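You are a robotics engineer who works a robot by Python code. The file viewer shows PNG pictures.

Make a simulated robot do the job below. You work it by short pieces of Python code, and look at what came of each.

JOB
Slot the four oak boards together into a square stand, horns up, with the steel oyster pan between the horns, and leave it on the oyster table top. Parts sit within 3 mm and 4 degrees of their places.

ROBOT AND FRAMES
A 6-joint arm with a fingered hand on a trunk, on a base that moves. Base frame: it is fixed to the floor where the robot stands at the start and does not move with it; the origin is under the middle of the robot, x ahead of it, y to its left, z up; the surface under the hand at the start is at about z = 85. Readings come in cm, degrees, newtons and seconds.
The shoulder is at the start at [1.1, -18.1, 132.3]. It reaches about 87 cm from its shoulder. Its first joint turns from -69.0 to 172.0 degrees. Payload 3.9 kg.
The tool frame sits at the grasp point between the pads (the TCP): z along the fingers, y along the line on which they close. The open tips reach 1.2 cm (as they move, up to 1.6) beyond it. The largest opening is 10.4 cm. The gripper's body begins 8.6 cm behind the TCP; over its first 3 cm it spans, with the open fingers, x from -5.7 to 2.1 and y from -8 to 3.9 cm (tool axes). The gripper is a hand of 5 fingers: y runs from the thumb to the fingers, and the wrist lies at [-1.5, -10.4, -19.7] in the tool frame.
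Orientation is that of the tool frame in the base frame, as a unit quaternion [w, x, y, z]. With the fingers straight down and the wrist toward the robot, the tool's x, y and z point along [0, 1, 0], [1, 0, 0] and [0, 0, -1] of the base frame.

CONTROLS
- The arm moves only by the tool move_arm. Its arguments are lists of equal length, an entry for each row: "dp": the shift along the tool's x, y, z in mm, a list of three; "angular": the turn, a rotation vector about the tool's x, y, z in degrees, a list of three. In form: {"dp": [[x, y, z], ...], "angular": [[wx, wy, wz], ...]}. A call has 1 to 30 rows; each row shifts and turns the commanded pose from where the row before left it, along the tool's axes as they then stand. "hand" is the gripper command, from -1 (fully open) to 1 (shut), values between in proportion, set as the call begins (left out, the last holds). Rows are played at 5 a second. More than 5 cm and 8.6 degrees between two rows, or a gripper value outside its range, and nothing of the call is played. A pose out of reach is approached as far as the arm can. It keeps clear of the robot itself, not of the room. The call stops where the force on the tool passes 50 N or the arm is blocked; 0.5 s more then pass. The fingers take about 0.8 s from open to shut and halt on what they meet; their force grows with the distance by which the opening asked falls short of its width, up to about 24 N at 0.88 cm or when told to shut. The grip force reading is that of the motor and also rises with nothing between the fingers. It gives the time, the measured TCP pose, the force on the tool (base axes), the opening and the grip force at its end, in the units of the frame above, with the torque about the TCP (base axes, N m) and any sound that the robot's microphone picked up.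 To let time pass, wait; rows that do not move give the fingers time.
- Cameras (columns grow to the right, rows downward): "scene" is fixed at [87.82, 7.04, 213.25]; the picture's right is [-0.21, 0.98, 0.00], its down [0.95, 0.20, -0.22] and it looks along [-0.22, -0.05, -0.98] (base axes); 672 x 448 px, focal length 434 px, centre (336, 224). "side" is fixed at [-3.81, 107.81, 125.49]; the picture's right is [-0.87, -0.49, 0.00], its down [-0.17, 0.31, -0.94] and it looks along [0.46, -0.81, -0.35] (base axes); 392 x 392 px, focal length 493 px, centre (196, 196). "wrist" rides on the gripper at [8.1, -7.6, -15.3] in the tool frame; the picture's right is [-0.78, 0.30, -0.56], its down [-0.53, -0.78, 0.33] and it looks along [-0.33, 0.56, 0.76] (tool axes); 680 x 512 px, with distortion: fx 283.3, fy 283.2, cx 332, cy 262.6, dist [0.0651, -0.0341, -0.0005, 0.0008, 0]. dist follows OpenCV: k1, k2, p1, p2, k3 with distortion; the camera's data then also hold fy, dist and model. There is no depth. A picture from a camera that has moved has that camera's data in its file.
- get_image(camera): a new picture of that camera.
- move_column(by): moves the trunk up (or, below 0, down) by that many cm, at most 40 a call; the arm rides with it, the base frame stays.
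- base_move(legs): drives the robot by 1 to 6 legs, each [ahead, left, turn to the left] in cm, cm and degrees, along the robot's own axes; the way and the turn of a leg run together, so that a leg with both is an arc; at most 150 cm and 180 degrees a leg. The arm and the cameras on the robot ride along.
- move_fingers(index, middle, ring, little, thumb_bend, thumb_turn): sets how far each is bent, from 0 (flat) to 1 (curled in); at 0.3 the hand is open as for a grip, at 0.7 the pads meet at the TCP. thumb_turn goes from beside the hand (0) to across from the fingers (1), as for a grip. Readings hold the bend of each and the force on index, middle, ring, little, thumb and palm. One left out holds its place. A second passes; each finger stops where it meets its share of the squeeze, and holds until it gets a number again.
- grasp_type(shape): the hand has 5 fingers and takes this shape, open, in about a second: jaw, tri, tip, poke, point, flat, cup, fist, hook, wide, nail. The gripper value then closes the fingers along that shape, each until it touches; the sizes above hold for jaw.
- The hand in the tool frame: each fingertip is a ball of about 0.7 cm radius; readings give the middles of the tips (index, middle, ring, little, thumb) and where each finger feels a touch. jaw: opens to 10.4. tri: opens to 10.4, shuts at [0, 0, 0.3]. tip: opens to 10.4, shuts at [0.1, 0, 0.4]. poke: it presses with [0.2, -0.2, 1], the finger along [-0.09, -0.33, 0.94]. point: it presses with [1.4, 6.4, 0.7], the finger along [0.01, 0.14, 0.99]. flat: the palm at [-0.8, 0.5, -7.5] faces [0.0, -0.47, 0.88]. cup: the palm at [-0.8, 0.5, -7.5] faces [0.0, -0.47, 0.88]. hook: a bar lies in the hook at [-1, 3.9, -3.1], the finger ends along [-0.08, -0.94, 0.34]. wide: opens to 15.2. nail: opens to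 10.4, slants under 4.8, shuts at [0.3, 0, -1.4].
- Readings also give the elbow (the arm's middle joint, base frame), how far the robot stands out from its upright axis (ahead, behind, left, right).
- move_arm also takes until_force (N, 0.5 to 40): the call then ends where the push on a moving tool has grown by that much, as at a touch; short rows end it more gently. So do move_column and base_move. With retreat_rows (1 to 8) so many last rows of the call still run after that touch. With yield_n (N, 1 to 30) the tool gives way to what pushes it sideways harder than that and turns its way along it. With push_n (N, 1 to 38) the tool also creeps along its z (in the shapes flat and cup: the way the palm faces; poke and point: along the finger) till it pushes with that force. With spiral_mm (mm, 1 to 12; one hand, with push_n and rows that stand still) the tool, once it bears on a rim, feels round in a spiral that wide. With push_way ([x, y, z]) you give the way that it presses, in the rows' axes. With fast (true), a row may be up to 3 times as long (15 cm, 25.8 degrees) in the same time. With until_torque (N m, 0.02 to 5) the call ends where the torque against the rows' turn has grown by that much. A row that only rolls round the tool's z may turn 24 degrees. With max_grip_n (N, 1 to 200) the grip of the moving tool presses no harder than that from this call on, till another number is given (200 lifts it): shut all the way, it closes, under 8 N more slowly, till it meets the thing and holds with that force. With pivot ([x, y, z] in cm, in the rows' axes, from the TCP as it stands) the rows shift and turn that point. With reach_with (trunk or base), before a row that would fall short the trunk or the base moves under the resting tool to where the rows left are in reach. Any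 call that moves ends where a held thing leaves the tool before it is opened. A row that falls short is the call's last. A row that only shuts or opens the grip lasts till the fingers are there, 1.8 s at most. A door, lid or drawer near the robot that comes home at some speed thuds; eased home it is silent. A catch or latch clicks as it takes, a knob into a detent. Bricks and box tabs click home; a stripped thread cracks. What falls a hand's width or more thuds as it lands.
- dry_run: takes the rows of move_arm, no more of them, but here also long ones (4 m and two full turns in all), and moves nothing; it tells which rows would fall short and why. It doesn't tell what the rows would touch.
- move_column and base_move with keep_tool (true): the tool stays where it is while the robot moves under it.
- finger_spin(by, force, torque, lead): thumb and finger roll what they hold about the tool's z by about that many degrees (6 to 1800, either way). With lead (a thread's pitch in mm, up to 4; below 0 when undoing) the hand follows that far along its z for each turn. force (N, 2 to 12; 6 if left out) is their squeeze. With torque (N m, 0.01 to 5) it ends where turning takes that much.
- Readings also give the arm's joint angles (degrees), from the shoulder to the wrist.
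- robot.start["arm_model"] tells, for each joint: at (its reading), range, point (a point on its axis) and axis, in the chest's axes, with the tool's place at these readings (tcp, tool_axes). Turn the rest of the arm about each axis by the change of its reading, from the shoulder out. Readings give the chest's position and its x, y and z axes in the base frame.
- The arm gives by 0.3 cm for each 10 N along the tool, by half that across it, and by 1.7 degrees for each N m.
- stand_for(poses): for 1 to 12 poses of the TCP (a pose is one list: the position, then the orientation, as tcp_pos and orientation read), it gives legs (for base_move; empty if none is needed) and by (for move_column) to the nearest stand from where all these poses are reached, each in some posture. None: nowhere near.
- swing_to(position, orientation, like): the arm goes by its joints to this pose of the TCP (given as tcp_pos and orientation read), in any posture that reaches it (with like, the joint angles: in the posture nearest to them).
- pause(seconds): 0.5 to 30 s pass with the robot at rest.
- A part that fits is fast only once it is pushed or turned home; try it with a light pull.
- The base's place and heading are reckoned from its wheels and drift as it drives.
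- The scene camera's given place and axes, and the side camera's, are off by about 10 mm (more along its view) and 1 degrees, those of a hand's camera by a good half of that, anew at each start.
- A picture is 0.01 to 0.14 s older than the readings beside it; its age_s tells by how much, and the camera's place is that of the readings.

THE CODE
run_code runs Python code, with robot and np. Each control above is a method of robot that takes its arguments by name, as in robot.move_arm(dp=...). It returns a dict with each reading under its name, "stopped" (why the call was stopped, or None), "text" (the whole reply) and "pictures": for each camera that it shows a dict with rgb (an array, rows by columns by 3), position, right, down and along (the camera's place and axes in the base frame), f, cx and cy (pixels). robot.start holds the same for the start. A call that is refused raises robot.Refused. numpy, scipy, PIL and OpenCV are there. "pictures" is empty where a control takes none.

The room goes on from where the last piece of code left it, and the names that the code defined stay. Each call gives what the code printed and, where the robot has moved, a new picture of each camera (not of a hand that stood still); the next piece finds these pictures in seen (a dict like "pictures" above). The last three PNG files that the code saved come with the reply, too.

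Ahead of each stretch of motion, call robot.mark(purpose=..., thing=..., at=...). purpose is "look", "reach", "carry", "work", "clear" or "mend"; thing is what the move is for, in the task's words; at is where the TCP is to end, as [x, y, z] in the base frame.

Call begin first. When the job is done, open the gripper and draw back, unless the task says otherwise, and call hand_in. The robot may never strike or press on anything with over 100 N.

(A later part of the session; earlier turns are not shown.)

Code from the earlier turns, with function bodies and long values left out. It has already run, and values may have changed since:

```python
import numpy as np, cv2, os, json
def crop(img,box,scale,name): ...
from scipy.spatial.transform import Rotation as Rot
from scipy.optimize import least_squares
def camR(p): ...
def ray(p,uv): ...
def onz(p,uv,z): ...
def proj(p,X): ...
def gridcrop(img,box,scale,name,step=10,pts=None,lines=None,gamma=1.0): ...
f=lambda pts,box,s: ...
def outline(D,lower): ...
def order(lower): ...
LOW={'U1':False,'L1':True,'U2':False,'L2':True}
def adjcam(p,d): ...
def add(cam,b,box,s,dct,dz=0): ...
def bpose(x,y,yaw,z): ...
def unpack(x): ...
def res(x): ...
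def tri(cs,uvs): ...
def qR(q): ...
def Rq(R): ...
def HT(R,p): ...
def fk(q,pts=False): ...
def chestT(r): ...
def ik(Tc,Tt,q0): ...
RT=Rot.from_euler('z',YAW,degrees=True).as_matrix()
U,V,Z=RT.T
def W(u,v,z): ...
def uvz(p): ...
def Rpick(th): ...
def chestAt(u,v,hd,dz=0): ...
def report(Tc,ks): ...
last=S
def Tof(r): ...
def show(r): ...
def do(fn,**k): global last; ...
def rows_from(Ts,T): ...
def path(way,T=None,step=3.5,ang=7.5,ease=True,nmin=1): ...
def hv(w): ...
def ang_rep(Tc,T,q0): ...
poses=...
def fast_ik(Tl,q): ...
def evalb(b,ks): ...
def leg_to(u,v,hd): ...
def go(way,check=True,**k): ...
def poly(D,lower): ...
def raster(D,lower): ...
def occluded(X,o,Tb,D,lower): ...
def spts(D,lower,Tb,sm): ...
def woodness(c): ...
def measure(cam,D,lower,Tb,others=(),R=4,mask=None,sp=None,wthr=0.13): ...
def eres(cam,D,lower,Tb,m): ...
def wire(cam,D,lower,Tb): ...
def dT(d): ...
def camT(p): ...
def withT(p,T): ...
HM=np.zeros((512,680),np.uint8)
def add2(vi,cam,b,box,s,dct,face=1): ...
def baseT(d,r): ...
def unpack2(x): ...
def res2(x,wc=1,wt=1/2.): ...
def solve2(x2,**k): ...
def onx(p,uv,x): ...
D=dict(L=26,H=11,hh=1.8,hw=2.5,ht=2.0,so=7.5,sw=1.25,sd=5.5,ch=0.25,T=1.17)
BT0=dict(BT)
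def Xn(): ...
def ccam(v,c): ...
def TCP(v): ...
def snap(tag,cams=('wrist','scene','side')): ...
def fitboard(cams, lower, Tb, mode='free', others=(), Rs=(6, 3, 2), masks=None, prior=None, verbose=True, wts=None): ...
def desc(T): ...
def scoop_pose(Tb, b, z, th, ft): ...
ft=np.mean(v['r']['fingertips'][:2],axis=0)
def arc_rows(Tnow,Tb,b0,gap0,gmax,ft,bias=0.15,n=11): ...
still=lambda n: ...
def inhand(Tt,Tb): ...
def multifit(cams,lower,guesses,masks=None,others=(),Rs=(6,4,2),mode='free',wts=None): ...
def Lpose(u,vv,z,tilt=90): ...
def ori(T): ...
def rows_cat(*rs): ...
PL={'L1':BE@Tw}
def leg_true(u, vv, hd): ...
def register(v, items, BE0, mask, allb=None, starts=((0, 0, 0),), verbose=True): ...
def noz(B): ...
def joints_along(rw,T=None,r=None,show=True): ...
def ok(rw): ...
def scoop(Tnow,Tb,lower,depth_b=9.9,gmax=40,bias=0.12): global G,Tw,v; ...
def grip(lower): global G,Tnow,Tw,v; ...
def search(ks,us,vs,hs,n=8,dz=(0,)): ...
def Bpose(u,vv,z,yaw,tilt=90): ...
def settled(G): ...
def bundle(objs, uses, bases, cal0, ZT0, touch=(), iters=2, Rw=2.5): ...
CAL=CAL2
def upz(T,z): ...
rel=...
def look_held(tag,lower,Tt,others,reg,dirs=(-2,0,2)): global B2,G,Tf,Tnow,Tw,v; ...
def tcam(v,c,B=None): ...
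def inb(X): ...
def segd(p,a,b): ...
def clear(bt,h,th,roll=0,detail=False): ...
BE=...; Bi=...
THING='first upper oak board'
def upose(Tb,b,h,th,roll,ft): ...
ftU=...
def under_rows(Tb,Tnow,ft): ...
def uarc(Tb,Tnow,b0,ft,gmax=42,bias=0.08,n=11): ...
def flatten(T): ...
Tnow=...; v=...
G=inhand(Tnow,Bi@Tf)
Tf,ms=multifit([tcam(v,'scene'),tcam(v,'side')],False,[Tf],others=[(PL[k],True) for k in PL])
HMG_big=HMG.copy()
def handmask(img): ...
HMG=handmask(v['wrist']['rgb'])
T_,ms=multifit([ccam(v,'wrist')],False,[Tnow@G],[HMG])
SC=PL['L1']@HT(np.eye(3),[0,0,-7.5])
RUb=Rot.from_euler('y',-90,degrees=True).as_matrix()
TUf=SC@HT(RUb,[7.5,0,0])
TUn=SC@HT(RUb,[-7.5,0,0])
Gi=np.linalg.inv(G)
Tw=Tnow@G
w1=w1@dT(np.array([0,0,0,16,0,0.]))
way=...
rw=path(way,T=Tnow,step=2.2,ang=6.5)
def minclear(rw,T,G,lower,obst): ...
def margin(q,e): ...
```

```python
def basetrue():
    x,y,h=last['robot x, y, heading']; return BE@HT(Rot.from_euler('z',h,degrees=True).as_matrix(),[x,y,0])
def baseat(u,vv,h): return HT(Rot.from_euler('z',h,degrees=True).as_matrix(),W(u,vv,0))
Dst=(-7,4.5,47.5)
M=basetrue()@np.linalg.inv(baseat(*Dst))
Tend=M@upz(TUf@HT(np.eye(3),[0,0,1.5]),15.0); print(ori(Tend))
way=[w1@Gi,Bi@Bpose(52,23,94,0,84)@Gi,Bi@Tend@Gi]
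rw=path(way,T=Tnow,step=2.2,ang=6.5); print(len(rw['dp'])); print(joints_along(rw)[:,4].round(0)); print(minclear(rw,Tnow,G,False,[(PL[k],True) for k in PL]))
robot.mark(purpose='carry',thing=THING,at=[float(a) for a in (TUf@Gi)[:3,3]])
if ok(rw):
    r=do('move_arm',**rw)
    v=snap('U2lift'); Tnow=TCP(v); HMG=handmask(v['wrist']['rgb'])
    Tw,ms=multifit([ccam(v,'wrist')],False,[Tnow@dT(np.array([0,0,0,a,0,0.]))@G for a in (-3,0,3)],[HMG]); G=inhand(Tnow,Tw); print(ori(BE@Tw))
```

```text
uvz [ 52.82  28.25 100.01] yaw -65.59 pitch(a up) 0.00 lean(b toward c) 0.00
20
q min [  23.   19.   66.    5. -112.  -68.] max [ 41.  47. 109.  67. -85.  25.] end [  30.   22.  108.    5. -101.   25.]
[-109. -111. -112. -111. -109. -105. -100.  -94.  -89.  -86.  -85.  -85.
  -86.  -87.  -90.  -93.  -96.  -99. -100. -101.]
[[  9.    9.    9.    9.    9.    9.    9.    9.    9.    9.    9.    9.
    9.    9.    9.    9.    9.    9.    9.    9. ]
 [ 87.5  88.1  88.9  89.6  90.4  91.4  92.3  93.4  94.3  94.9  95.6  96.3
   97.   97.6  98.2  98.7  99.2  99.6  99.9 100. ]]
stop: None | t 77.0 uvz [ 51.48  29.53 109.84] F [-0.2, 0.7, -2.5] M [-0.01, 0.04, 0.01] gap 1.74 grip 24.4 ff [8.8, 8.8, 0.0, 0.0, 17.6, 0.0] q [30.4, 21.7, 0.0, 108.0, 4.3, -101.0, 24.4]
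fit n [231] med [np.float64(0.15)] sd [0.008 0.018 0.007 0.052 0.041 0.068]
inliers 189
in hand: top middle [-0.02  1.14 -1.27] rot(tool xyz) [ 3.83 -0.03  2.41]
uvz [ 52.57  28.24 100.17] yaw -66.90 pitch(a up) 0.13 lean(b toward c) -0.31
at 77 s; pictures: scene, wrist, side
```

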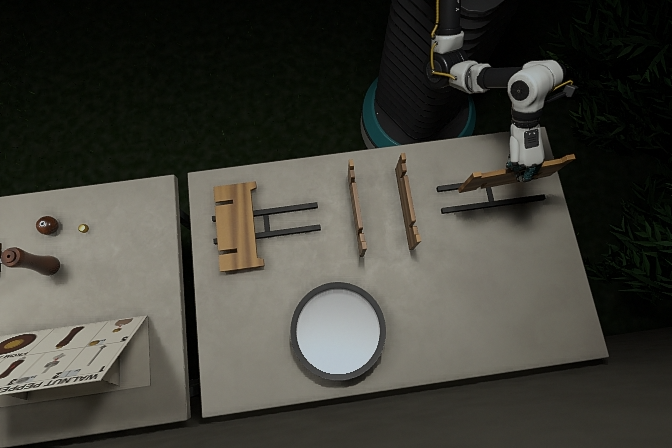

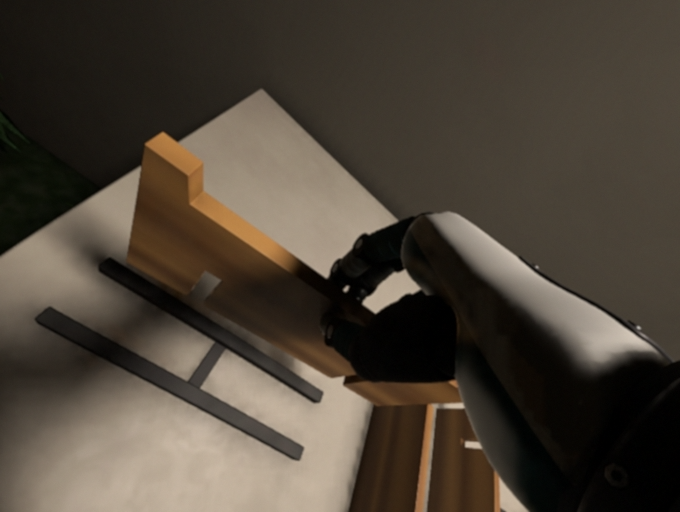

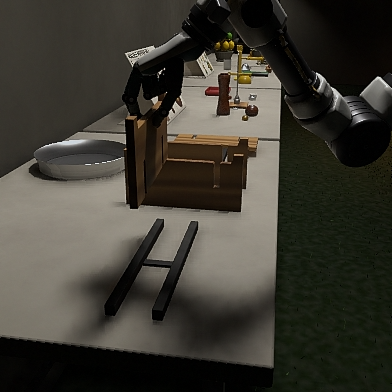

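```python
print(uvz(last['elbow']))
r=do('base_move',legs=[leg_true(*Dst)]); print(r['robot x, y, heading'])
v=snap('baseD'); Tnow=TCP(v); HMG=handmask(v['wrist']['rgb'])
Ls=[(PL[k],True) for k in ('L1','L2')]
Tw,ms=multifit([ccam(v,'wrist')],False,[Tnow@dT(np.array([0,0,0,a,0,0.]))@G for a in (-1.5,0,1.5)],[HMG]); G=inhand(Tnow,Tw)
Tf,ms=multifit([ccam(v,'scene'),ccam(v,'side')],False,[BE@Tw@HT(np.eye(3),[a,0,c]) for a in (-0.7,0,0.7) for c in (-0.7,0,0.7)],others=Ls); print('fixed',rel(Tf,TUf))
B0=Tf@np.linalg.inv(Tw); yaw=np.arctan2(B0[1,0],B0[0,0]); R_=Rot.from_euler('z',yaw).as_matrix(); B0=HT(R_,Tf[:3,3]-R_@Tw[:3,3]); B0[2,3]=0
B2=register(v,Ls,B0,HMG,allb=Ls+[(B0@Tw,False)]); print('wrist reg',rel(B2@Tw,TUf))
cw=tcam(v,'wrist',B2)
gridcrop(v['wrist']['rgb'],(0,100,560,512),2.4,'c.png',20,lines=wire(cw,D,False,B2@Tw)+wire(cw,D,True,PL['L1'])+wire(cw,D,True,PL['L2']),gamma=0.7)
```

```text
[ 19.7404578  17.4810419 107.11     ]
stop: None | t 80.1 uvz [ 57.53  -3.46 109.66] F [-0.7, -0.2, -2.2] M [-0.01, -0.02, 0.01] gap 1.72 grip 24.3 ff [8.5, 8.5, 0.1, 0.0, 16.9, 0.0] q [30.3, 21.6, 0.0, 107.9, 4.2, -100.9, 24.3]
[-7.88, 1.87, 49.0]
fit n [224] med [np.float64(0.11)] sd [0.006 0.017 0.005 0.048 0.038 0.051]
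inliers 203
in hand: top middle [-0.03  1.15 -1.2 ] rot(tool xyz) [3.77 0.15 0.95]
fit n [89, 169] med [np.float64(0.18), np.float64(0.15)] sd [0.031 0.017 0.016 0.104 0.057 0.116]
inliers 238
fixed off (a,up,c) [ 0.25 15.02  1.83] rot [ 0.09 -0.    0.55] top c 1.84
register inliers 203 of 258 med 0.25 shift [-0.02  0.07  0.13] yaw -1.49 z 0.13
wrist reg off (a,up,c) [ 0.14 15.03  1.81] rot [-0.27  0.25 -0.08] top c 1.76
at 80 s; pictures: scene, wrist, side, c.png
```

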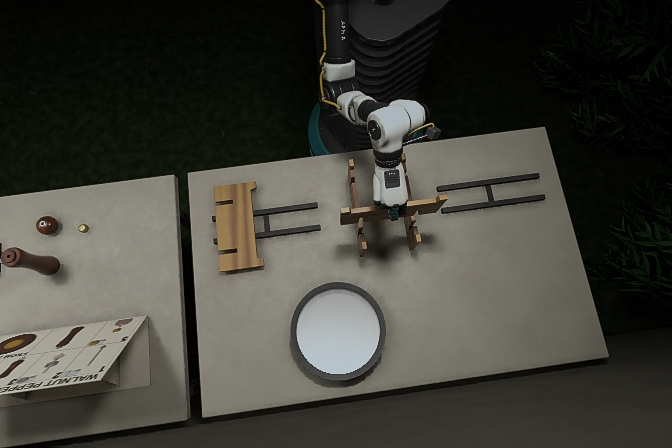

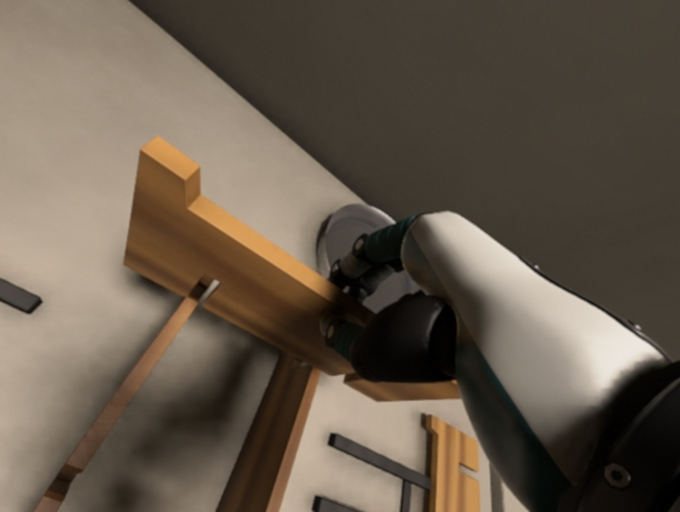

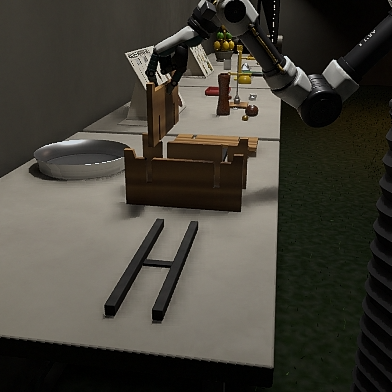

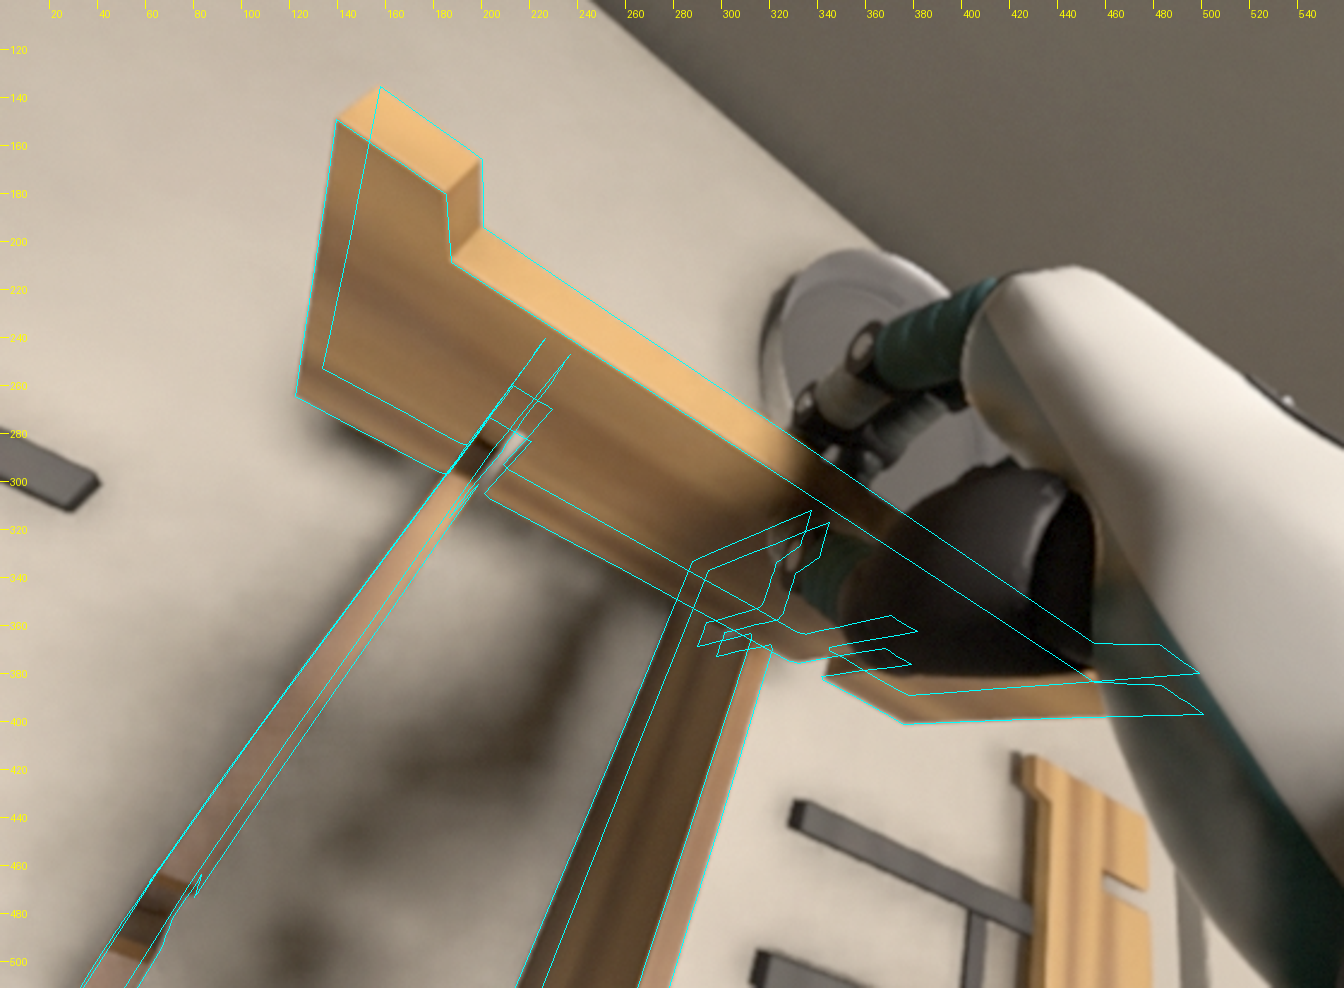

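```python
def jointfit(v,Th,lower,B,fixed,mask,Rs=(4,2.5,2),cams=('wrist','scene','side'),wt=dict(wrist=1,scene=0.8,side=0.8)):
    c0=ccam(v,'wrist'); Tc=B@camT(c0)
    def wc(d): return withT(c0,HT(Rot.from_rotvec(np.radians(d[3:6])).as_matrix()@Tc[:3,:3],Tc[:3,3]+d[:3]))
    x=np.zeros(12)
    for R in Rs:
        M=[]; Tn=Th@dT(x[6:]); allb=fixed+[(Tn,lower)]
        for c in cams:
            cm=wc(x[:6]) if c=='wrist' else ccam(v,c)
            for i,(T,lo) in enumerate(allb):
                if c!='wrist' and i<len(fixed): continue
                m=measure(cm,D,lo,T,[a for j,a in enumerate(allb) if j!=i],R=R if c=='wrist' else 1.5,mask=mask if c=='wrist' else None)
                if len(m)>3: M.append((c,i,m))
        def fn(x):
            Tn=Th@dT(x[6:]); allb=fixed+[(Tn,lower)]; cw=wc(x[:6])
            return np.concatenate([eres(cw if c=='wrist' else ccam(v,c),D,allb[i][1],allb[i][0],m)*wt[c]/0.35 for c,i,m in M]+[x[:6]/[.5,.5,.1,.08,.08,.7]])
        s=least_squares(fn,x,loss='cauchy'); x=s.x
    Tn=Th@dT(x[6:]); cw=wc(x[:6]); allb=fixed+[(Tn,lower)]
    print([(c[:2],i,len(m),float(np.median(np.abs(eres(cw if c=='wrist' else ccam(v,c),D,allb[i][1],allb[i][0],m))).round(2))) for c,i,m in M],x[:6].round(2))
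    return Tn,cw
FX=Ls+[(BT0['U1'],False)]
BE=noz(B2); Bi=np.linalg.inv(BE)
Th,cw=jointfit(v,B2@Tw,False,BE,FX,HMG); print(rel(Th,TUf))
def tcp_true(cw): return camT(cw)@np.linalg.inv(CAL['wrist'])@np.linalg.inv(Xn())
Tt=tcp_true(cw); G=inhand(Tt,Th); Gi=np.linalg.inv(G)
rw=path([upz(TUf,13.3)@HT(np.eye(3),[0,0,0.3])@Gi,upz(TUf,11.75)@Gi],T=Tt,step=0.9); joints_along(rw)
if ok(rw):
    r=do('move_arm',**rw)
    def look(tag,Tt_,fixed,guess=None):
        global v,Th,cw,Tt,G,Gi,HMG
        v=snap(tag); Tn=TCP(v); HMG=handmask(v['wrist']['rgb'])
        T_,ms=multifit([ccam(v,'wrist')],False,[Tn@dT(np.array([0,0,0,a,0,0.]))@G for a in (-1.5,0,1.5)],[HMG],others=[(Bi@T,l) for T,l in fixed])
        Th,cw=jointfit(v,BE@T_,False,BE,fixed,HMG); print('all  ',rel(Th,Tt_))
        T2,_=jointfit(v,BE@T_,False,BE,fixed,HMG,cams=('wrist',)); print('wrist',rel(T2,Tt_))
        Tt=tcp_true(cw); G=inhand(Tt,Th); Gi=np.linalg.inv(G)
        gridcrop(v['wrist']['rgb'],(100,200,420,440),4,'c.png',20,gamma=0.65)
    look('U2hover',TUf,FX)
```

```text
[('wr', 0, 128, 0.13), ('wr', 1, 127, 0.43), ('wr', 2, 92, 0.16), ('wr', 3, 225, 0.14), ('sc', 3, 91, 0.15), ('si', 3, 159, 0.21)] [-0.1  -0.07  0.13  0.12 -0.16 -0.07]
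off (a,up,c) [ 0.15 15.02  1.85] rot [-0.15  0.1  -0.01] top c 1.82
in hand: top middle [-0.    1.17 -1.17] rot(tool xyz) [3.85 0.02 1.03]
q min [  29.   21.  102.    3. -100.   24.] max [ 31.  22. 107.   4. -94.  24.] end [ 29.  21. 102.   3. -94.  24.]
stop: None | t 81.9 uvz [ 59.44  -3.19 106.34] F [0.3, 0.3, -2.6] M [-0.03, 0.01, -0.02] gap 1.7 grip 24.4 ff [8.3, 8.4, 0.0, 0.0, 16.9, 0.0] q [29.0, 20.8, 0.0, 102.3, 3.3, -94.0, 24.1]
fit n [223] med [np.float64(0.12)] sd [0.007 0.018 0.005 0.05  0.041 0.052]
inliers 194
[('wr', 0, 128, 0.09), ('wr', 1, 180, 0.43), ('wr', 2, 68, 0.15), ('wr', 3, 223, 0.14), ('sc', 3, 69, 0.17), ('si', 3, 167, 0.27)] [-0.13 -0.16  0.1   0.28 -0.07 -0.05]
all   off (a,up,c) [-0.21 11.82  0.1 ] rot [-0.4   0.15 -0.09] top c 0.02
[('wr', 0, 128, 0.11), ('wr', 1, 180, 0.34), ('wr', 2, 68, 0.14), ('wr', 3, 223, 0.12)] [-0.17 -0.19  0.15  0.4  -0.17 -0.1 ]
wrist off (a,up,c) [-0.2  11.93  0.11] rot [-0.13  0.23 -0.29] top c 0.08
in hand: top middle [ 0.02  1.2  -1.11] rot(tool xyz) [4.04 0.01 1.07]
at 82 s; pictures: scene, wrist, side, c.png
```

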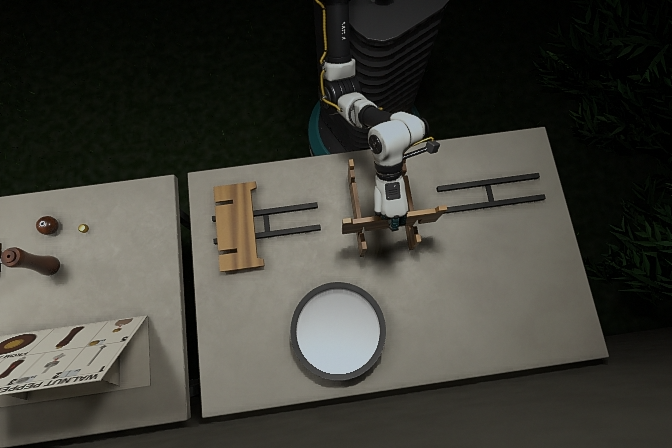

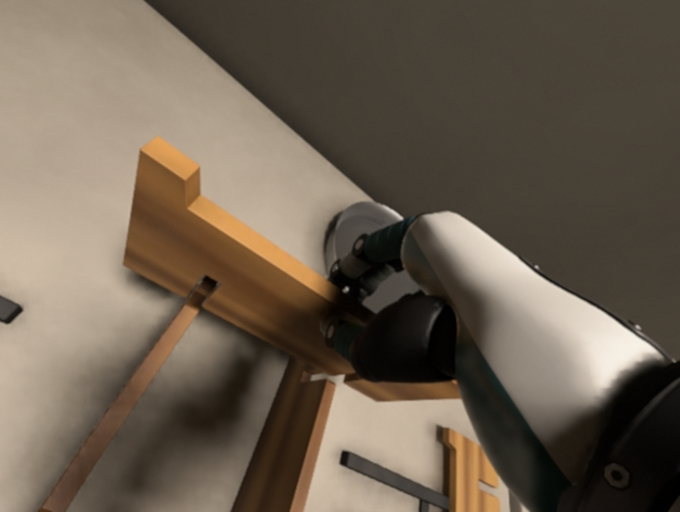

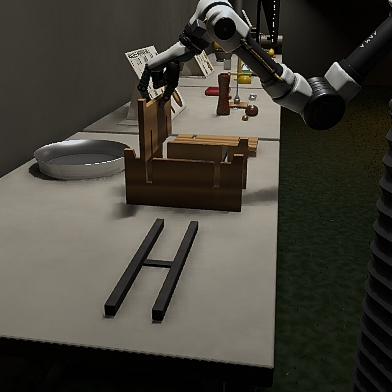

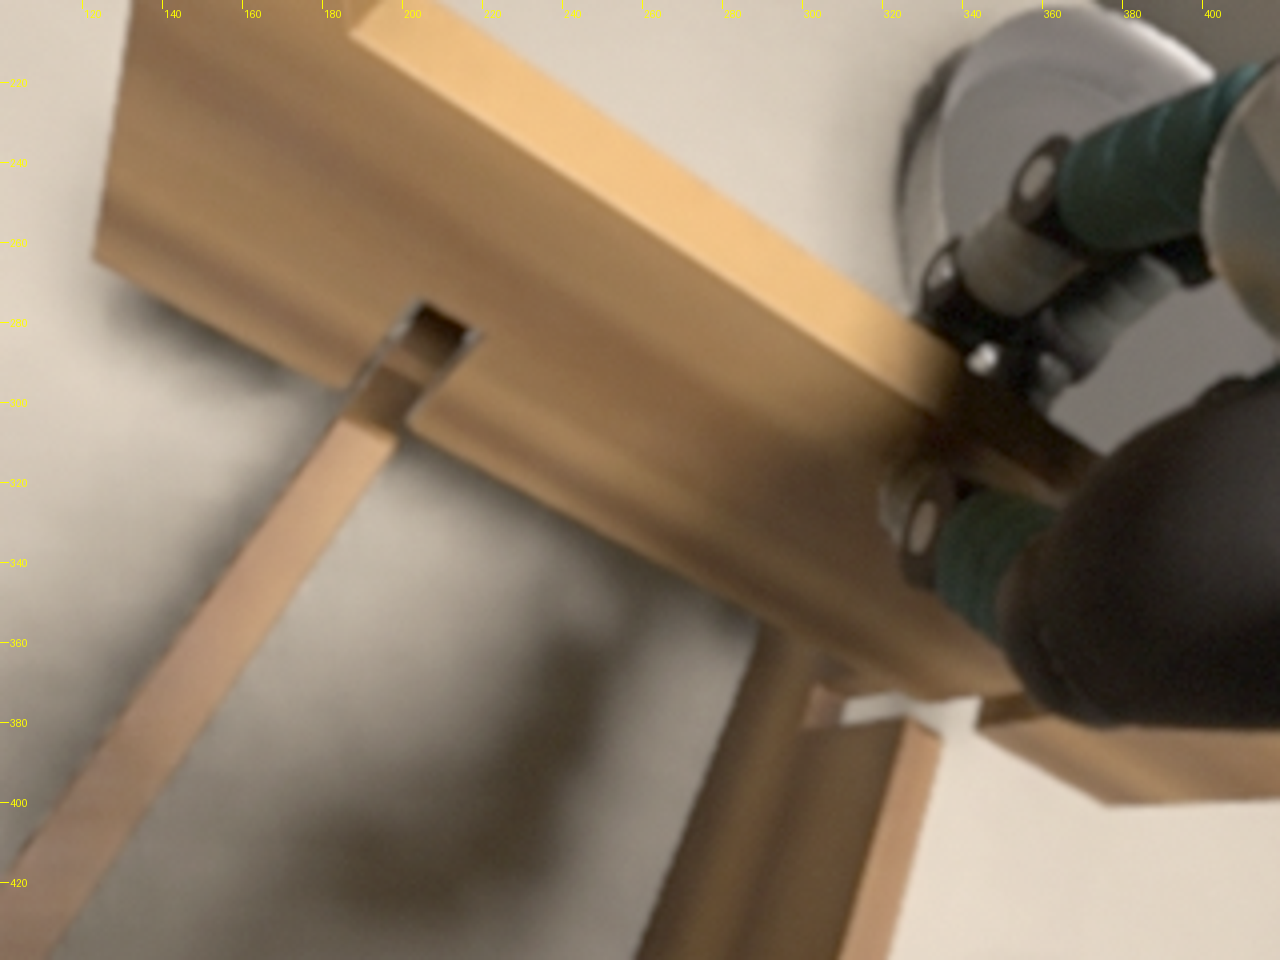

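```python
rw=path([upz(TUf,11.5)@Gi,upz(TUf,11.2)@Gi],T=Tt,step=0.3,ease=False)
r=do('move_arm',**rw)
look('U2mouth',TUf,FX)
```

```text
stop: None | t 82.8 uvz [ 59.38  -3.35 105.88] F [-0.7, 0.7, -1.6] M [-0.02, 0.01, 0.0] gap 1.7 grip 24.0 ff [8.3, 8.5, 0.0, 0.0, 16.9, 0.0] q [27.9, 21.1, 0.0, 102.3, 3.3, -92.7, 24.4]
fit n [223] med [np.float64(0.11)] sd [0.006 0.015 0.005 0.046 0.034 0.048]
inliers 206
[('wr', 0, 122, 0.12), ('wr', 1, 101, 0.3), ('wr', 2, 66, 0.2), ('wr', 3, 225, 0.12), ('sc', 3, 84, 0.18), ('si', 3, 177, 0.25)] [-0.09 -0.1   0.22  0.16 -0.02 -0.12]
all   off (a,up,c) [ 7.000e-02  1.115e+01 -1.000e-02] rot [ 0.07  0.21 -0.09] top c 0.00
[('wr', 0, 122, 0.07), ('wr', 1, 102, 0.22), ('wr', 2, 66, 0.19), ('wr', 3, 223, 0.11)] [-0.06 -0.1   0.26  0.2  -0.02 -0.17]
wrist off (a,up,c) [ 0.08 11.23 -0.03] rot [ 0.19  0.27 -0.24] top c 0.01
in hand: top middle [-0.01  1.17 -1.16] rot(tool xyz) [3.97 0.14 0.93]
at 83 s; pictures: scene, wrist, side, c.png
```

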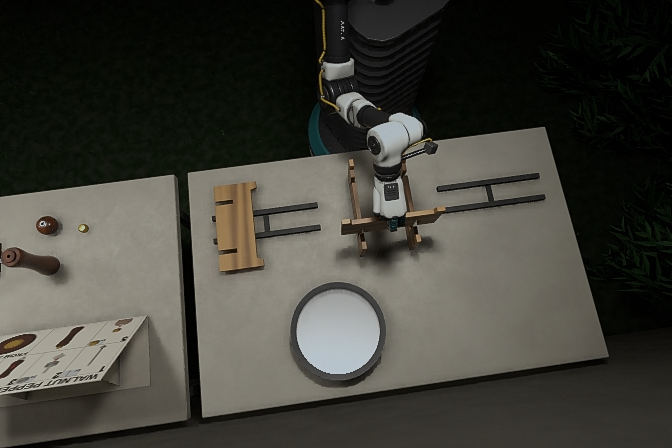

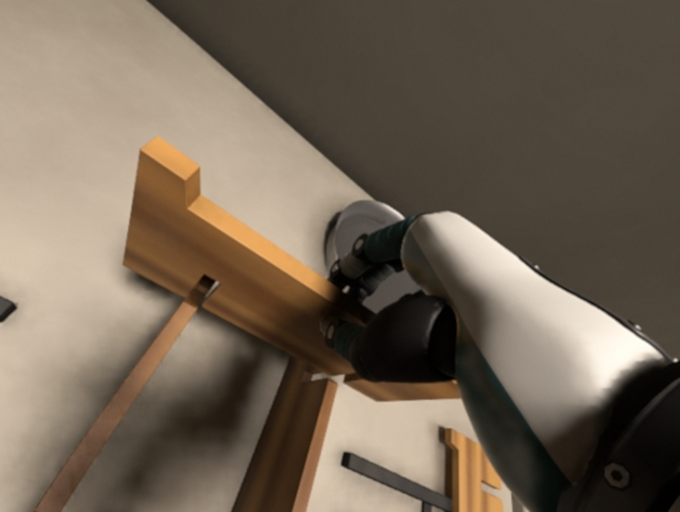

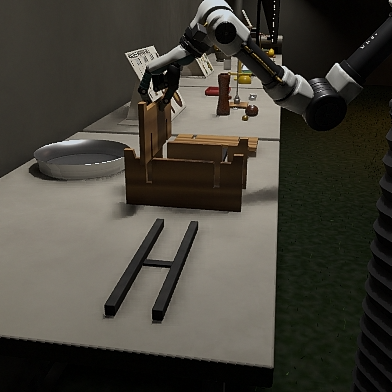

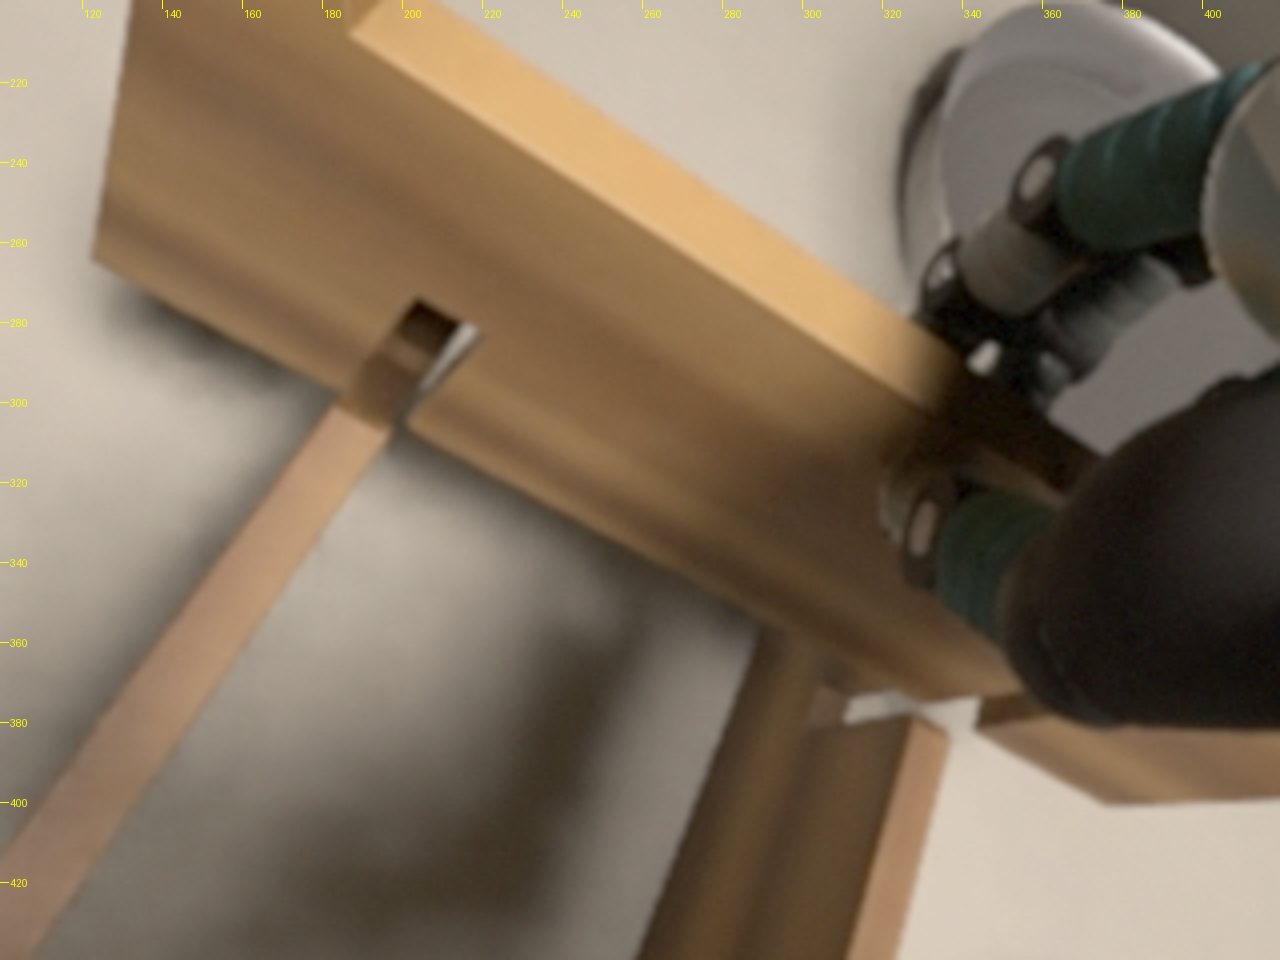

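```python
robot.mark(purpose='work',thing=THING,at=[float(a) for a in (Bi@TUf@Gi)[:3,3]])
A=upz(TUf,10.4)@Gi; A2=upz(TUf,5.9)@Gi
rw=rows_cat(path([A],T=Tt,step=0.25,ease=False),path([A2],T=A,step=0.5,ease=False))
r=do('move_arm',**rw,until_force=4)
look('U2half',TUf,FX)
```

```text
stop: None | t 85.8 uvz [ 59.54  -3.46 100.45] F [-0.1, 0.4, -2.2] M [-0.02, -0.03, 0.02] gap 1.7 grip 24.3 ff [8.6, 8.7, 0.1, 0.1, 17.3, 0.1] q [22.7, 19.6, 0.0, 98.9, 1.1, -84.2, 25.9]
fit n [189] med [np.float64(0.1)] sd [0.008 0.022 0.005 0.055 0.047 0.053]
inliers 172
[('wr', 0, 93, 0.06), ('wr', 1, 157, 0.18), ('wr', 2, 15, 0.14), ('wr', 3, 189, 0.11), ('sc', 3, 82, 0.18), ('si', 3, 132, 0.17)] [-0.17 -0.17  0.21  0.27  0.01 -0.1 ]
all   off (a,up,c) [ 0.01  5.77 -0.09] rot [ 0.49 -0.72 -0.11] top c 0.01
[('wr', 0, 93, 0.05), ('wr', 1, 157, 0.18), ('wr', 2, 15, 0.13), ('wr', 3, 189, 0.1)] [-0.19 -0.18  0.21  0.3  -0.02 -0.11]
wrist off (a,up,c) [ 0.02  5.83 -0.08] rot [ 0.62 -0.64 -0.19] top c 0.04
in hand: top middle [ 0.06  1.16 -1.13] rot(tool xyz) [3.85 0.1  1.33]
at 86 s; pictures: scene, wrist, side, c.png
```

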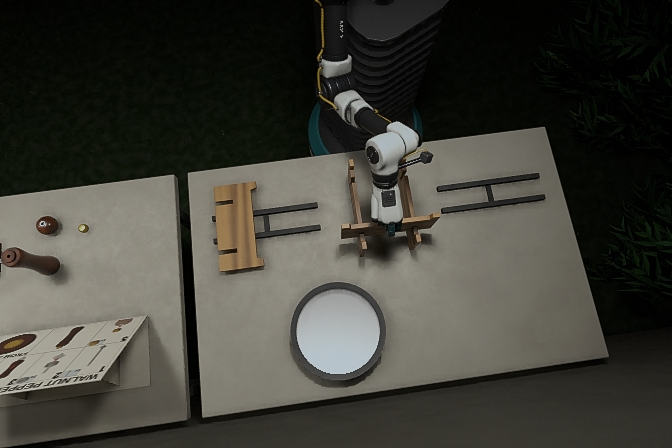

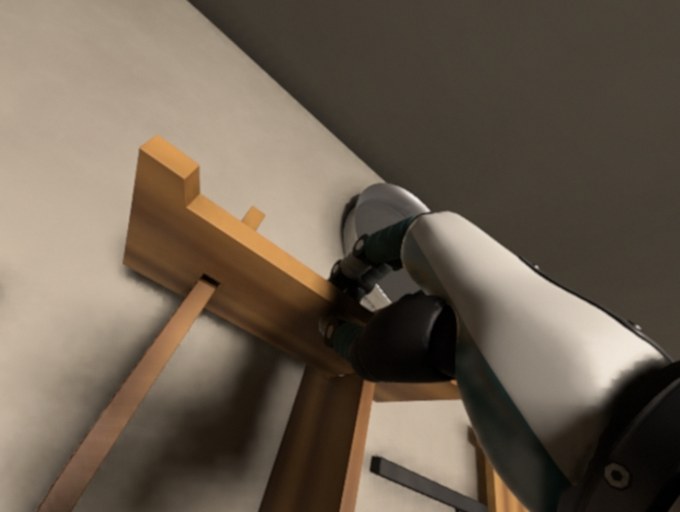

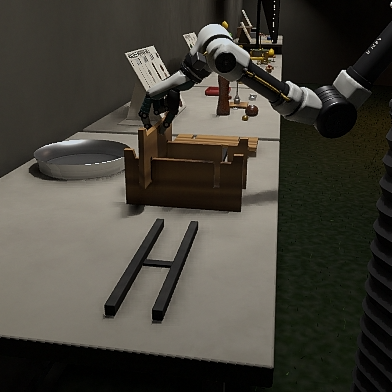

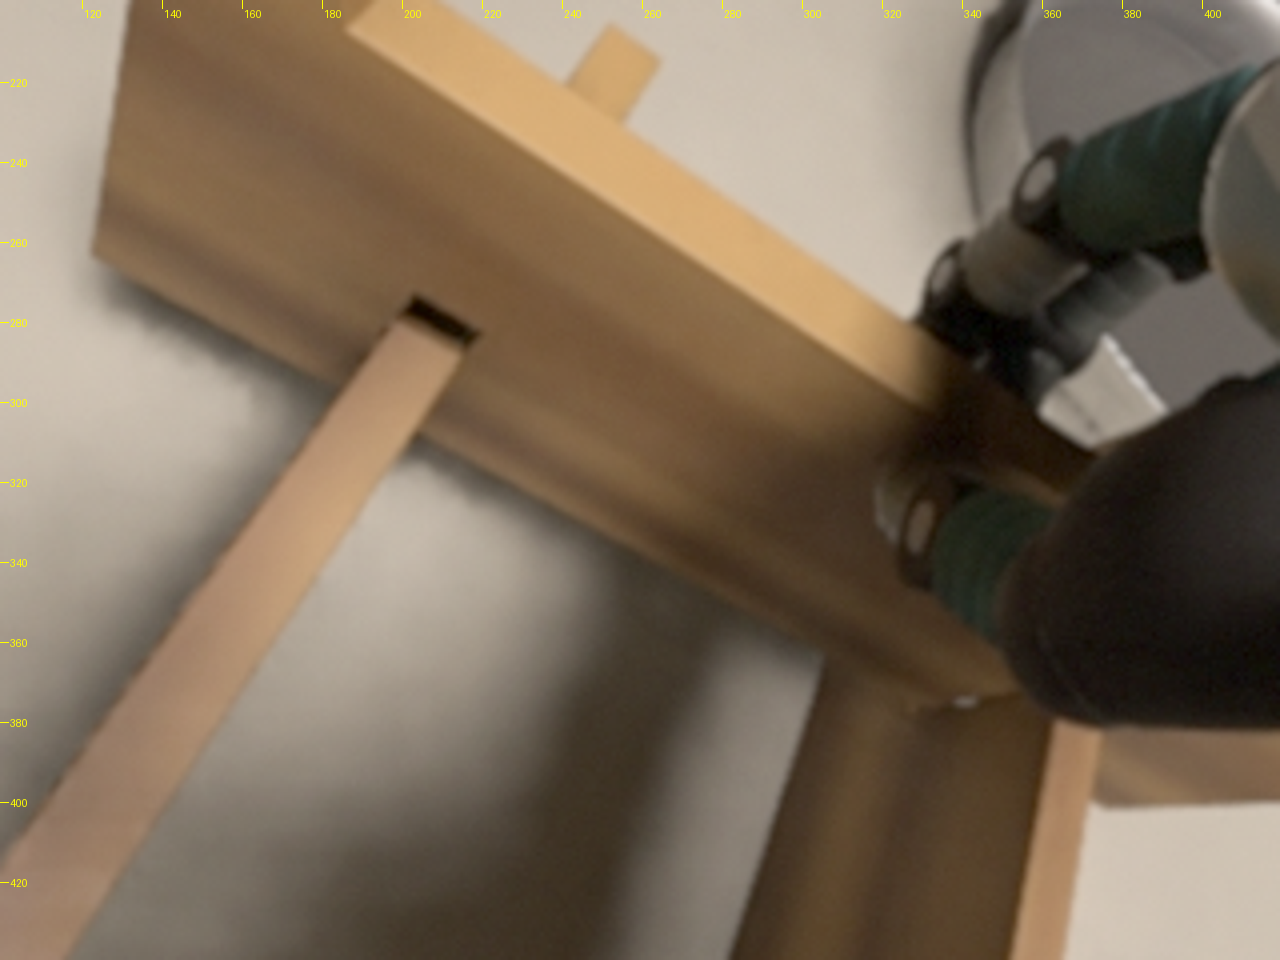

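```python
A=upz(TUf,4.9)@Gi; A2=upz(TUf,0.6)@Gi; A3=upz(TUf,-0.5)@Gi
rw=rows_cat(path([A],T=Tt,step=0.22,ease=False),path([A2],T=A,step=0.48,ease=False),path([A3],T=A2,step=0.16,ease=False))
r=do('move_arm',**rw,until_force=7); print([l for l in r['text'].split('\n') if 'touch' in l or 'sound' in l or 'hear' in l])
look('U2home',TUf,FX)
```

```text
stop: None | t 90.0 uvz [59.45 -3.33 94.57] F [-1.4, 0.0, 4.6] M [-0.01, -0.05, -0.01] gap 1.69 grip 24.4 ff [8.9, 8.8, 0.1, 0.0, 19.2, 0.0] q [19.1, 18.0, 0.0, 92.7, -0.6, -75.0, 26.2]
['touch: [[0.84, 1.61, 0.29], [-0.7, 1.59, 0.16], -, -, [0.1, 0.36, 0.14]]']
fit n [158] med [np.float64(0.08)] sd [0.008 0.024 0.007 0.061 0.055 0.055]
inliers 135
[('wr', 0, 63, 0.11), ('wr', 1, 155, 0.14), ('wr', 3, 157, 0.09), ('sc', 3, 61, 0.17), ('si', 3, 110, 0.17)] [ 0.02 -0.07  0.07  0.37  0.44 -0.26]
all   off (a,up,c) [-0.06  0.01  0.08] rot [-0.43 -0.3  -0.58] top c -0.00
[('wr', 0, 64, 0.11), ('wr', 1, 154, 0.12), ('wr', 3, 157, 0.08)] [ 0.1  -0.04  0.07  0.36  0.46 -0.28]
wrist off (a,up,c) [-0.06  0.03  0.01] rot [-0.4  -0.27 -0.63] top c -0.07
in hand: top middle [ 0.01  1.11 -1.24] rot(tool xyz) [4.1  0.65 1.35]
at 90 s; pictures: scene, wrist, side, c.png
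```

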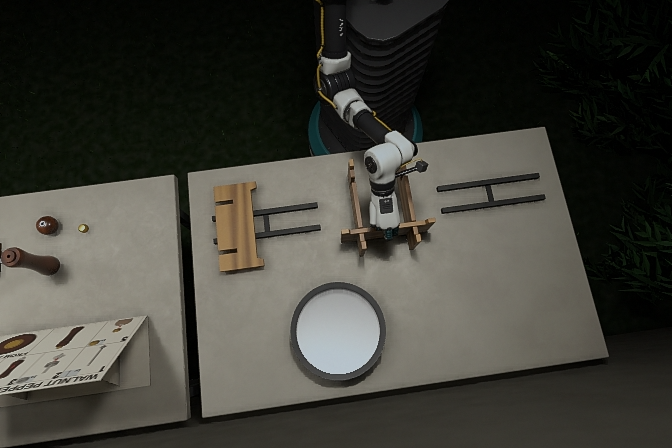

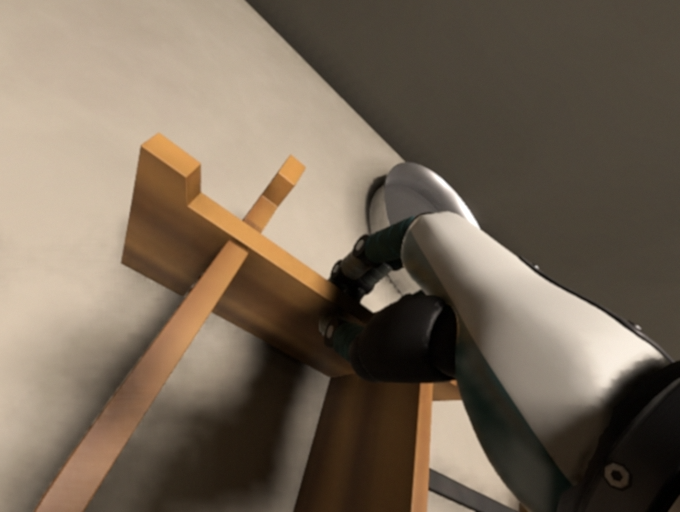

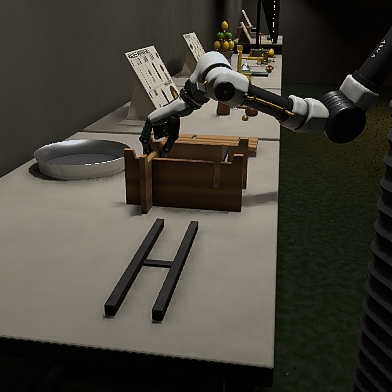

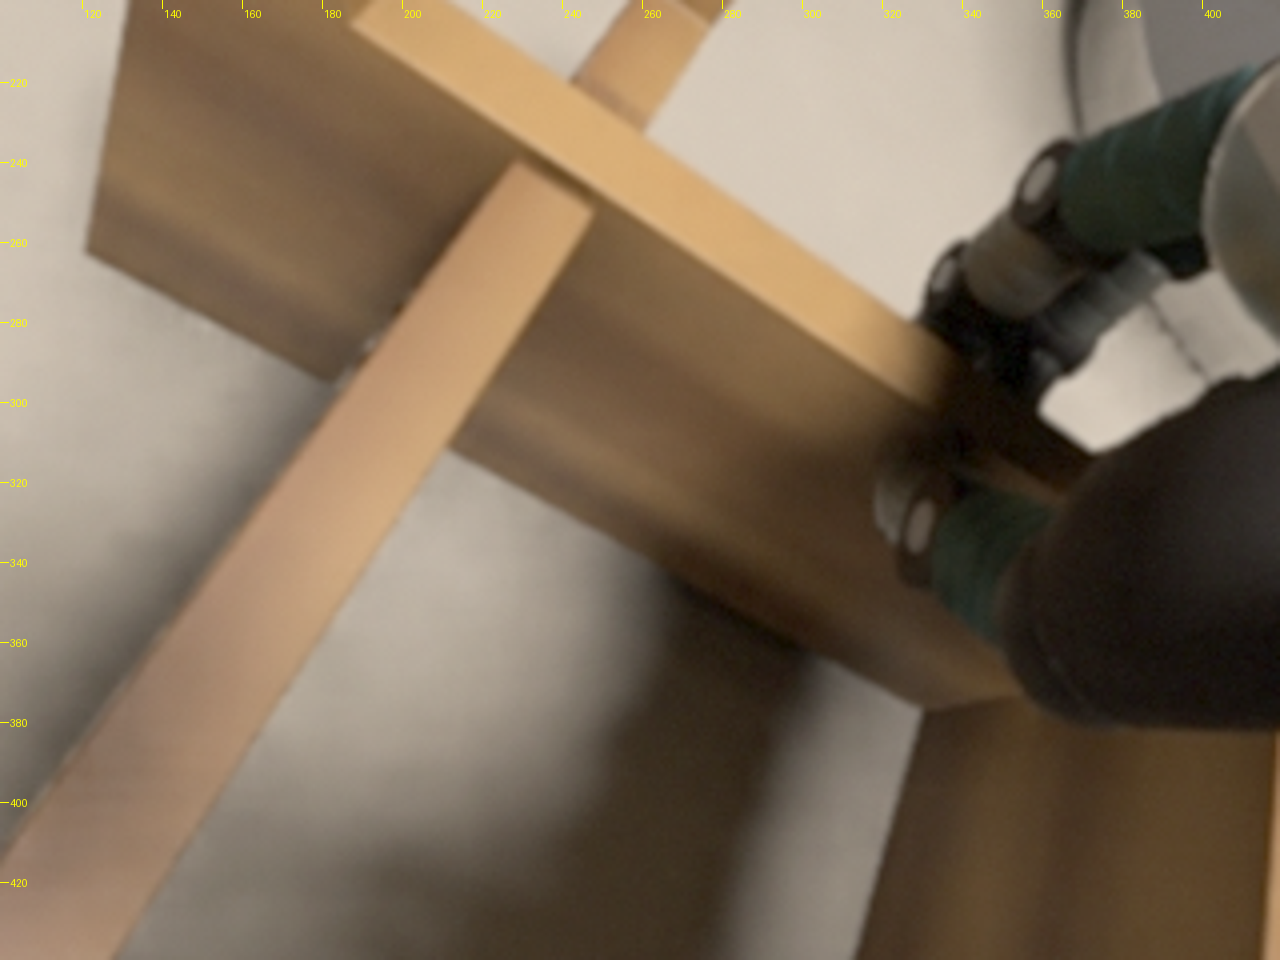

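```python
PL['U2']=TUf.copy()
Tnow=TCP(v); Tb=Bi@BT0['U1']
up=upz(Tnow,3.5); up[:3,3]+=U*0.4
up2=upz(Tnow,7); up2[:3,3]+=W(0,-3,0); up2[:3,:3]=Rot.from_euler('z',10,degrees=True).as_matrix()@up2[:3,:3]
m1=HT(Rot.from_euler('z',-30,degrees=True).as_matrix()@Tb[:3,:3]@RT.T@Rpick(74),(Bi@np.r_[W(55,-26,101),1])[:3])
A0=upose(Tb,13.0,5.6,57,0,ft)
rw=rows_cat(still(2),path([up,up2,m1,A0],T=Tnow,step=3.2,ang=7.2)); print(len(rw['dp'])); print(joints_along(rw).round(0).T)
robot.mark(purpose='clear',thing=THING,at=[float(a) for a in up2[:3,3]])
if ok(rw): print('fine')
```

```text
20
q min [ 14.  18.  61.  -1. -91. -88.] max [ 22.  63. 103.  73. -75.  26.] end [ 15.  60.  61.  61. -89. -88.]
[[ 19.  19.  20.  22.  21.  19.  17.  16.  15.  14.  15.  16.  18.  18.
   17.  16.  15.  15.  15.  15.]
 [ 18.  18.  18.  19.  26.  34.  41.  47.  53.  57.  60.  61.  62.  63.
   63.  63.  63.  62.  61.  60.]
 [ 93.  93.  94.  95. 100. 103. 102. 101.  99.  96.  92.  87.  82.  80.
   77.  74.  70.  66.  62.  61.]
 [ -1.  -1.  -0.   1.  12.  23.  33.  43.  52.  60.  66.  71.  73.  73.
   72.  71.  68.  65.  62.  61.]
 [-75. -75. -77. -80. -83. -82. -80. -79. -78. -78. -80. -84. -88. -90.
  -91. -91. -91. -90. -90. -89.]
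 [ 26.  26.  26.  25.  22.  18.  13.   7.   0.  -9. -18. -28. -38. -45.
  -53. -61. -69. -78. -84. -88.]]
fine
at 90 s; pictures: scene, wrist, side
```

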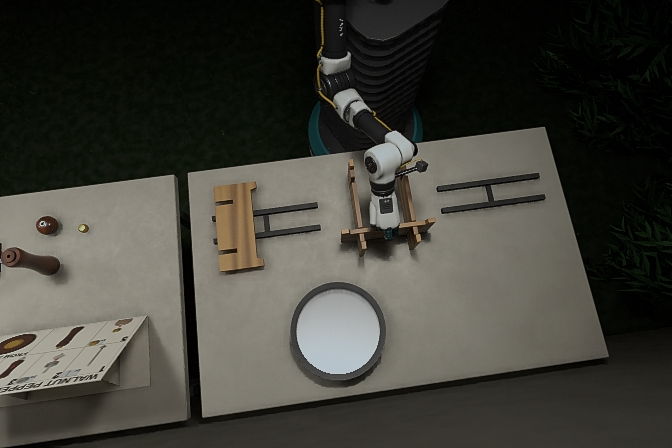

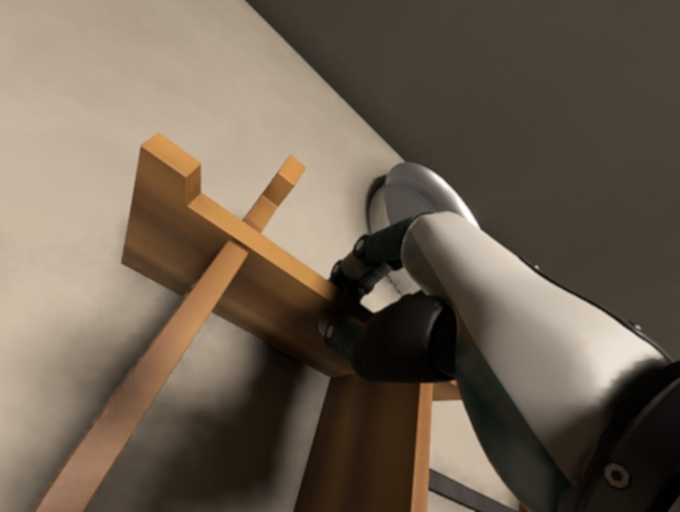

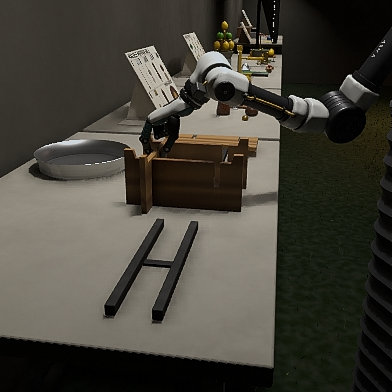

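```python
r=do('move_arm',**still(2),max_grip_n=2)
up=upz(Tnow,3.0); up[:3,3]+=U*0.4; up2=upz(Tnow,6.0); up2[:3,3]+=W(0.3,-1.0,0)
r=do('move_arm',**rows_cat(still(2),path([up,up2],T=Tnow,step=2.2)),hand=hv(5.0),max_grip_n=200)
v=snap('U2free'); Tnow=TCP(v)
THING='second upper oak board'
robot.mark(purpose='reach',thing=THING,at=[float(a) for a in upose(Tb,9.9,0.85,49,4,ftU)[:3,3]])
m1=HT(Rot.from_euler('z',-35,degrees=True).as_matrix()@Tb[:3,:3]@RT.T@Rpick(76),(Bi@np.r_[W(55,-25,101.5),1])[:3])
A0=upose(Tb,12.7,4.2,57,0.5,ftU)
rw=path([m1,A0],T=Tnow,step=3.2,ang=7.2); joints_along(rw)
if ok(rw):
    r=do('move_arm',**rw,hand=hv(3.6)); print(r['fingertips'])
    v=snap('U1pre'); Tnow=TCP(v); ftU=np.mean(r['fingertips'][:2],axis=0)
    Tb,ms=multifit([ccam(v,'wrist')],False,[Tb@HT(np.eye(3),[a,b,0]) for a in (-.3,.3) for b in (-.3,.3)],[HM],mode='flat'); print(desc(BE@Tb),'tip in board',(np.linalg.inv(Tb)@Tnow@np.r_[ftU,1]).round(2))
    for k in PL:
        Tf,ms=fitboard([ccam(v,'scene'),ccam(v,'side')],LOW[k],PL[k],'flat',others=[(PL[j],LOW[j]) for j in PL if j!=k],Rs=(4,2),prior=[2,2,0.3,10]); print(k,rel(Tf,PL[k]))
```

```text
stop: None | t 90.9 uvz [59.58 -3.55 94.35] F [1.1, 0.2, 0.1] M [0.02, -0.02, 0.03] gap 1.83 grip 3.4 ff [0.5, 0.3, 0.0, 0.0, 1.0, 0.0] q [19.0, 18.0, 0.0, 92.5, -0.6, -74.8, 26.3]
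stop: None | t 93.7 uvz [ 59.84  -4.5  100.31] F [0.0, 0.1, -0.1] M [-0.02, 0.02, -0.02] gap 4.93 grip 0.1 ff [0.1, 0.0, 0.0, 0.1, 0.0, 0.0] q [22.7, 21.7, 0.0, 98.0, 3.3, -83.8, 25.5]
q min [ 13.  24.  58.   7. -89. -89.] max [ 22.  66. 101.  76. -78.  24.] end [ 15.  59.  58.  60. -87. -89.]
stop: None | t 98.0 uvz [ 53.02 -41.84  90.58] F [-0.7, -0.6, 0.3] M [-0.04, 0.01, 0.02] gap 3.61 grip 0.1 ff [0.1, 0.0, 0.0, 0.0, 0.0, 0.0] q [15.6, 58.8, 0.0, 58.1, 59.7, -87.3, -89.6]
[[0.85, 2.51, 0.35], [-0.94, 2.55, 0.38], [-2.5, -0.74, -5.66], [-3.64, -0.78, -6.17], [0.06, -2.62, 0.25]]
fit n [233] med [np.float64(0.16)] sd [0.004 0.004 0.005 0.022]
inliers 204
uvz [ 51.28 -53.98  87.42] rot [0.   0.   0.31] tip in board [ 0.07 12.72  1.48  1.  ]
fit n [33, 74] med [np.float64(0.17), np.float64(0.1)] sd [0.024 0.022 0.033 0.129]
L1 off (a,up,c) [-0.05 -0.05 -0.01] rot [0.   0.08 0.  ] top c -0.01
fit n [105, 150] med [np.float64(0.11), np.float64(0.11)] sd [0.013 0.011 0.013 0.078]
L2 off (a,up,c) [-0.02  0.02 -0.05] rot [-0.  -0.1 -0. ] top c -0.05
fit n [75, 130] med [np.float64(0.14), np.float64(0.1)] sd [0.022 0.04  0.018 0.068]
U2 off (a,up,c) [0.07 0.   0.03] rot [-0.   -0.25  0.  ] top c 0.03
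at 98 s; pictures: scene, wrist, side
```

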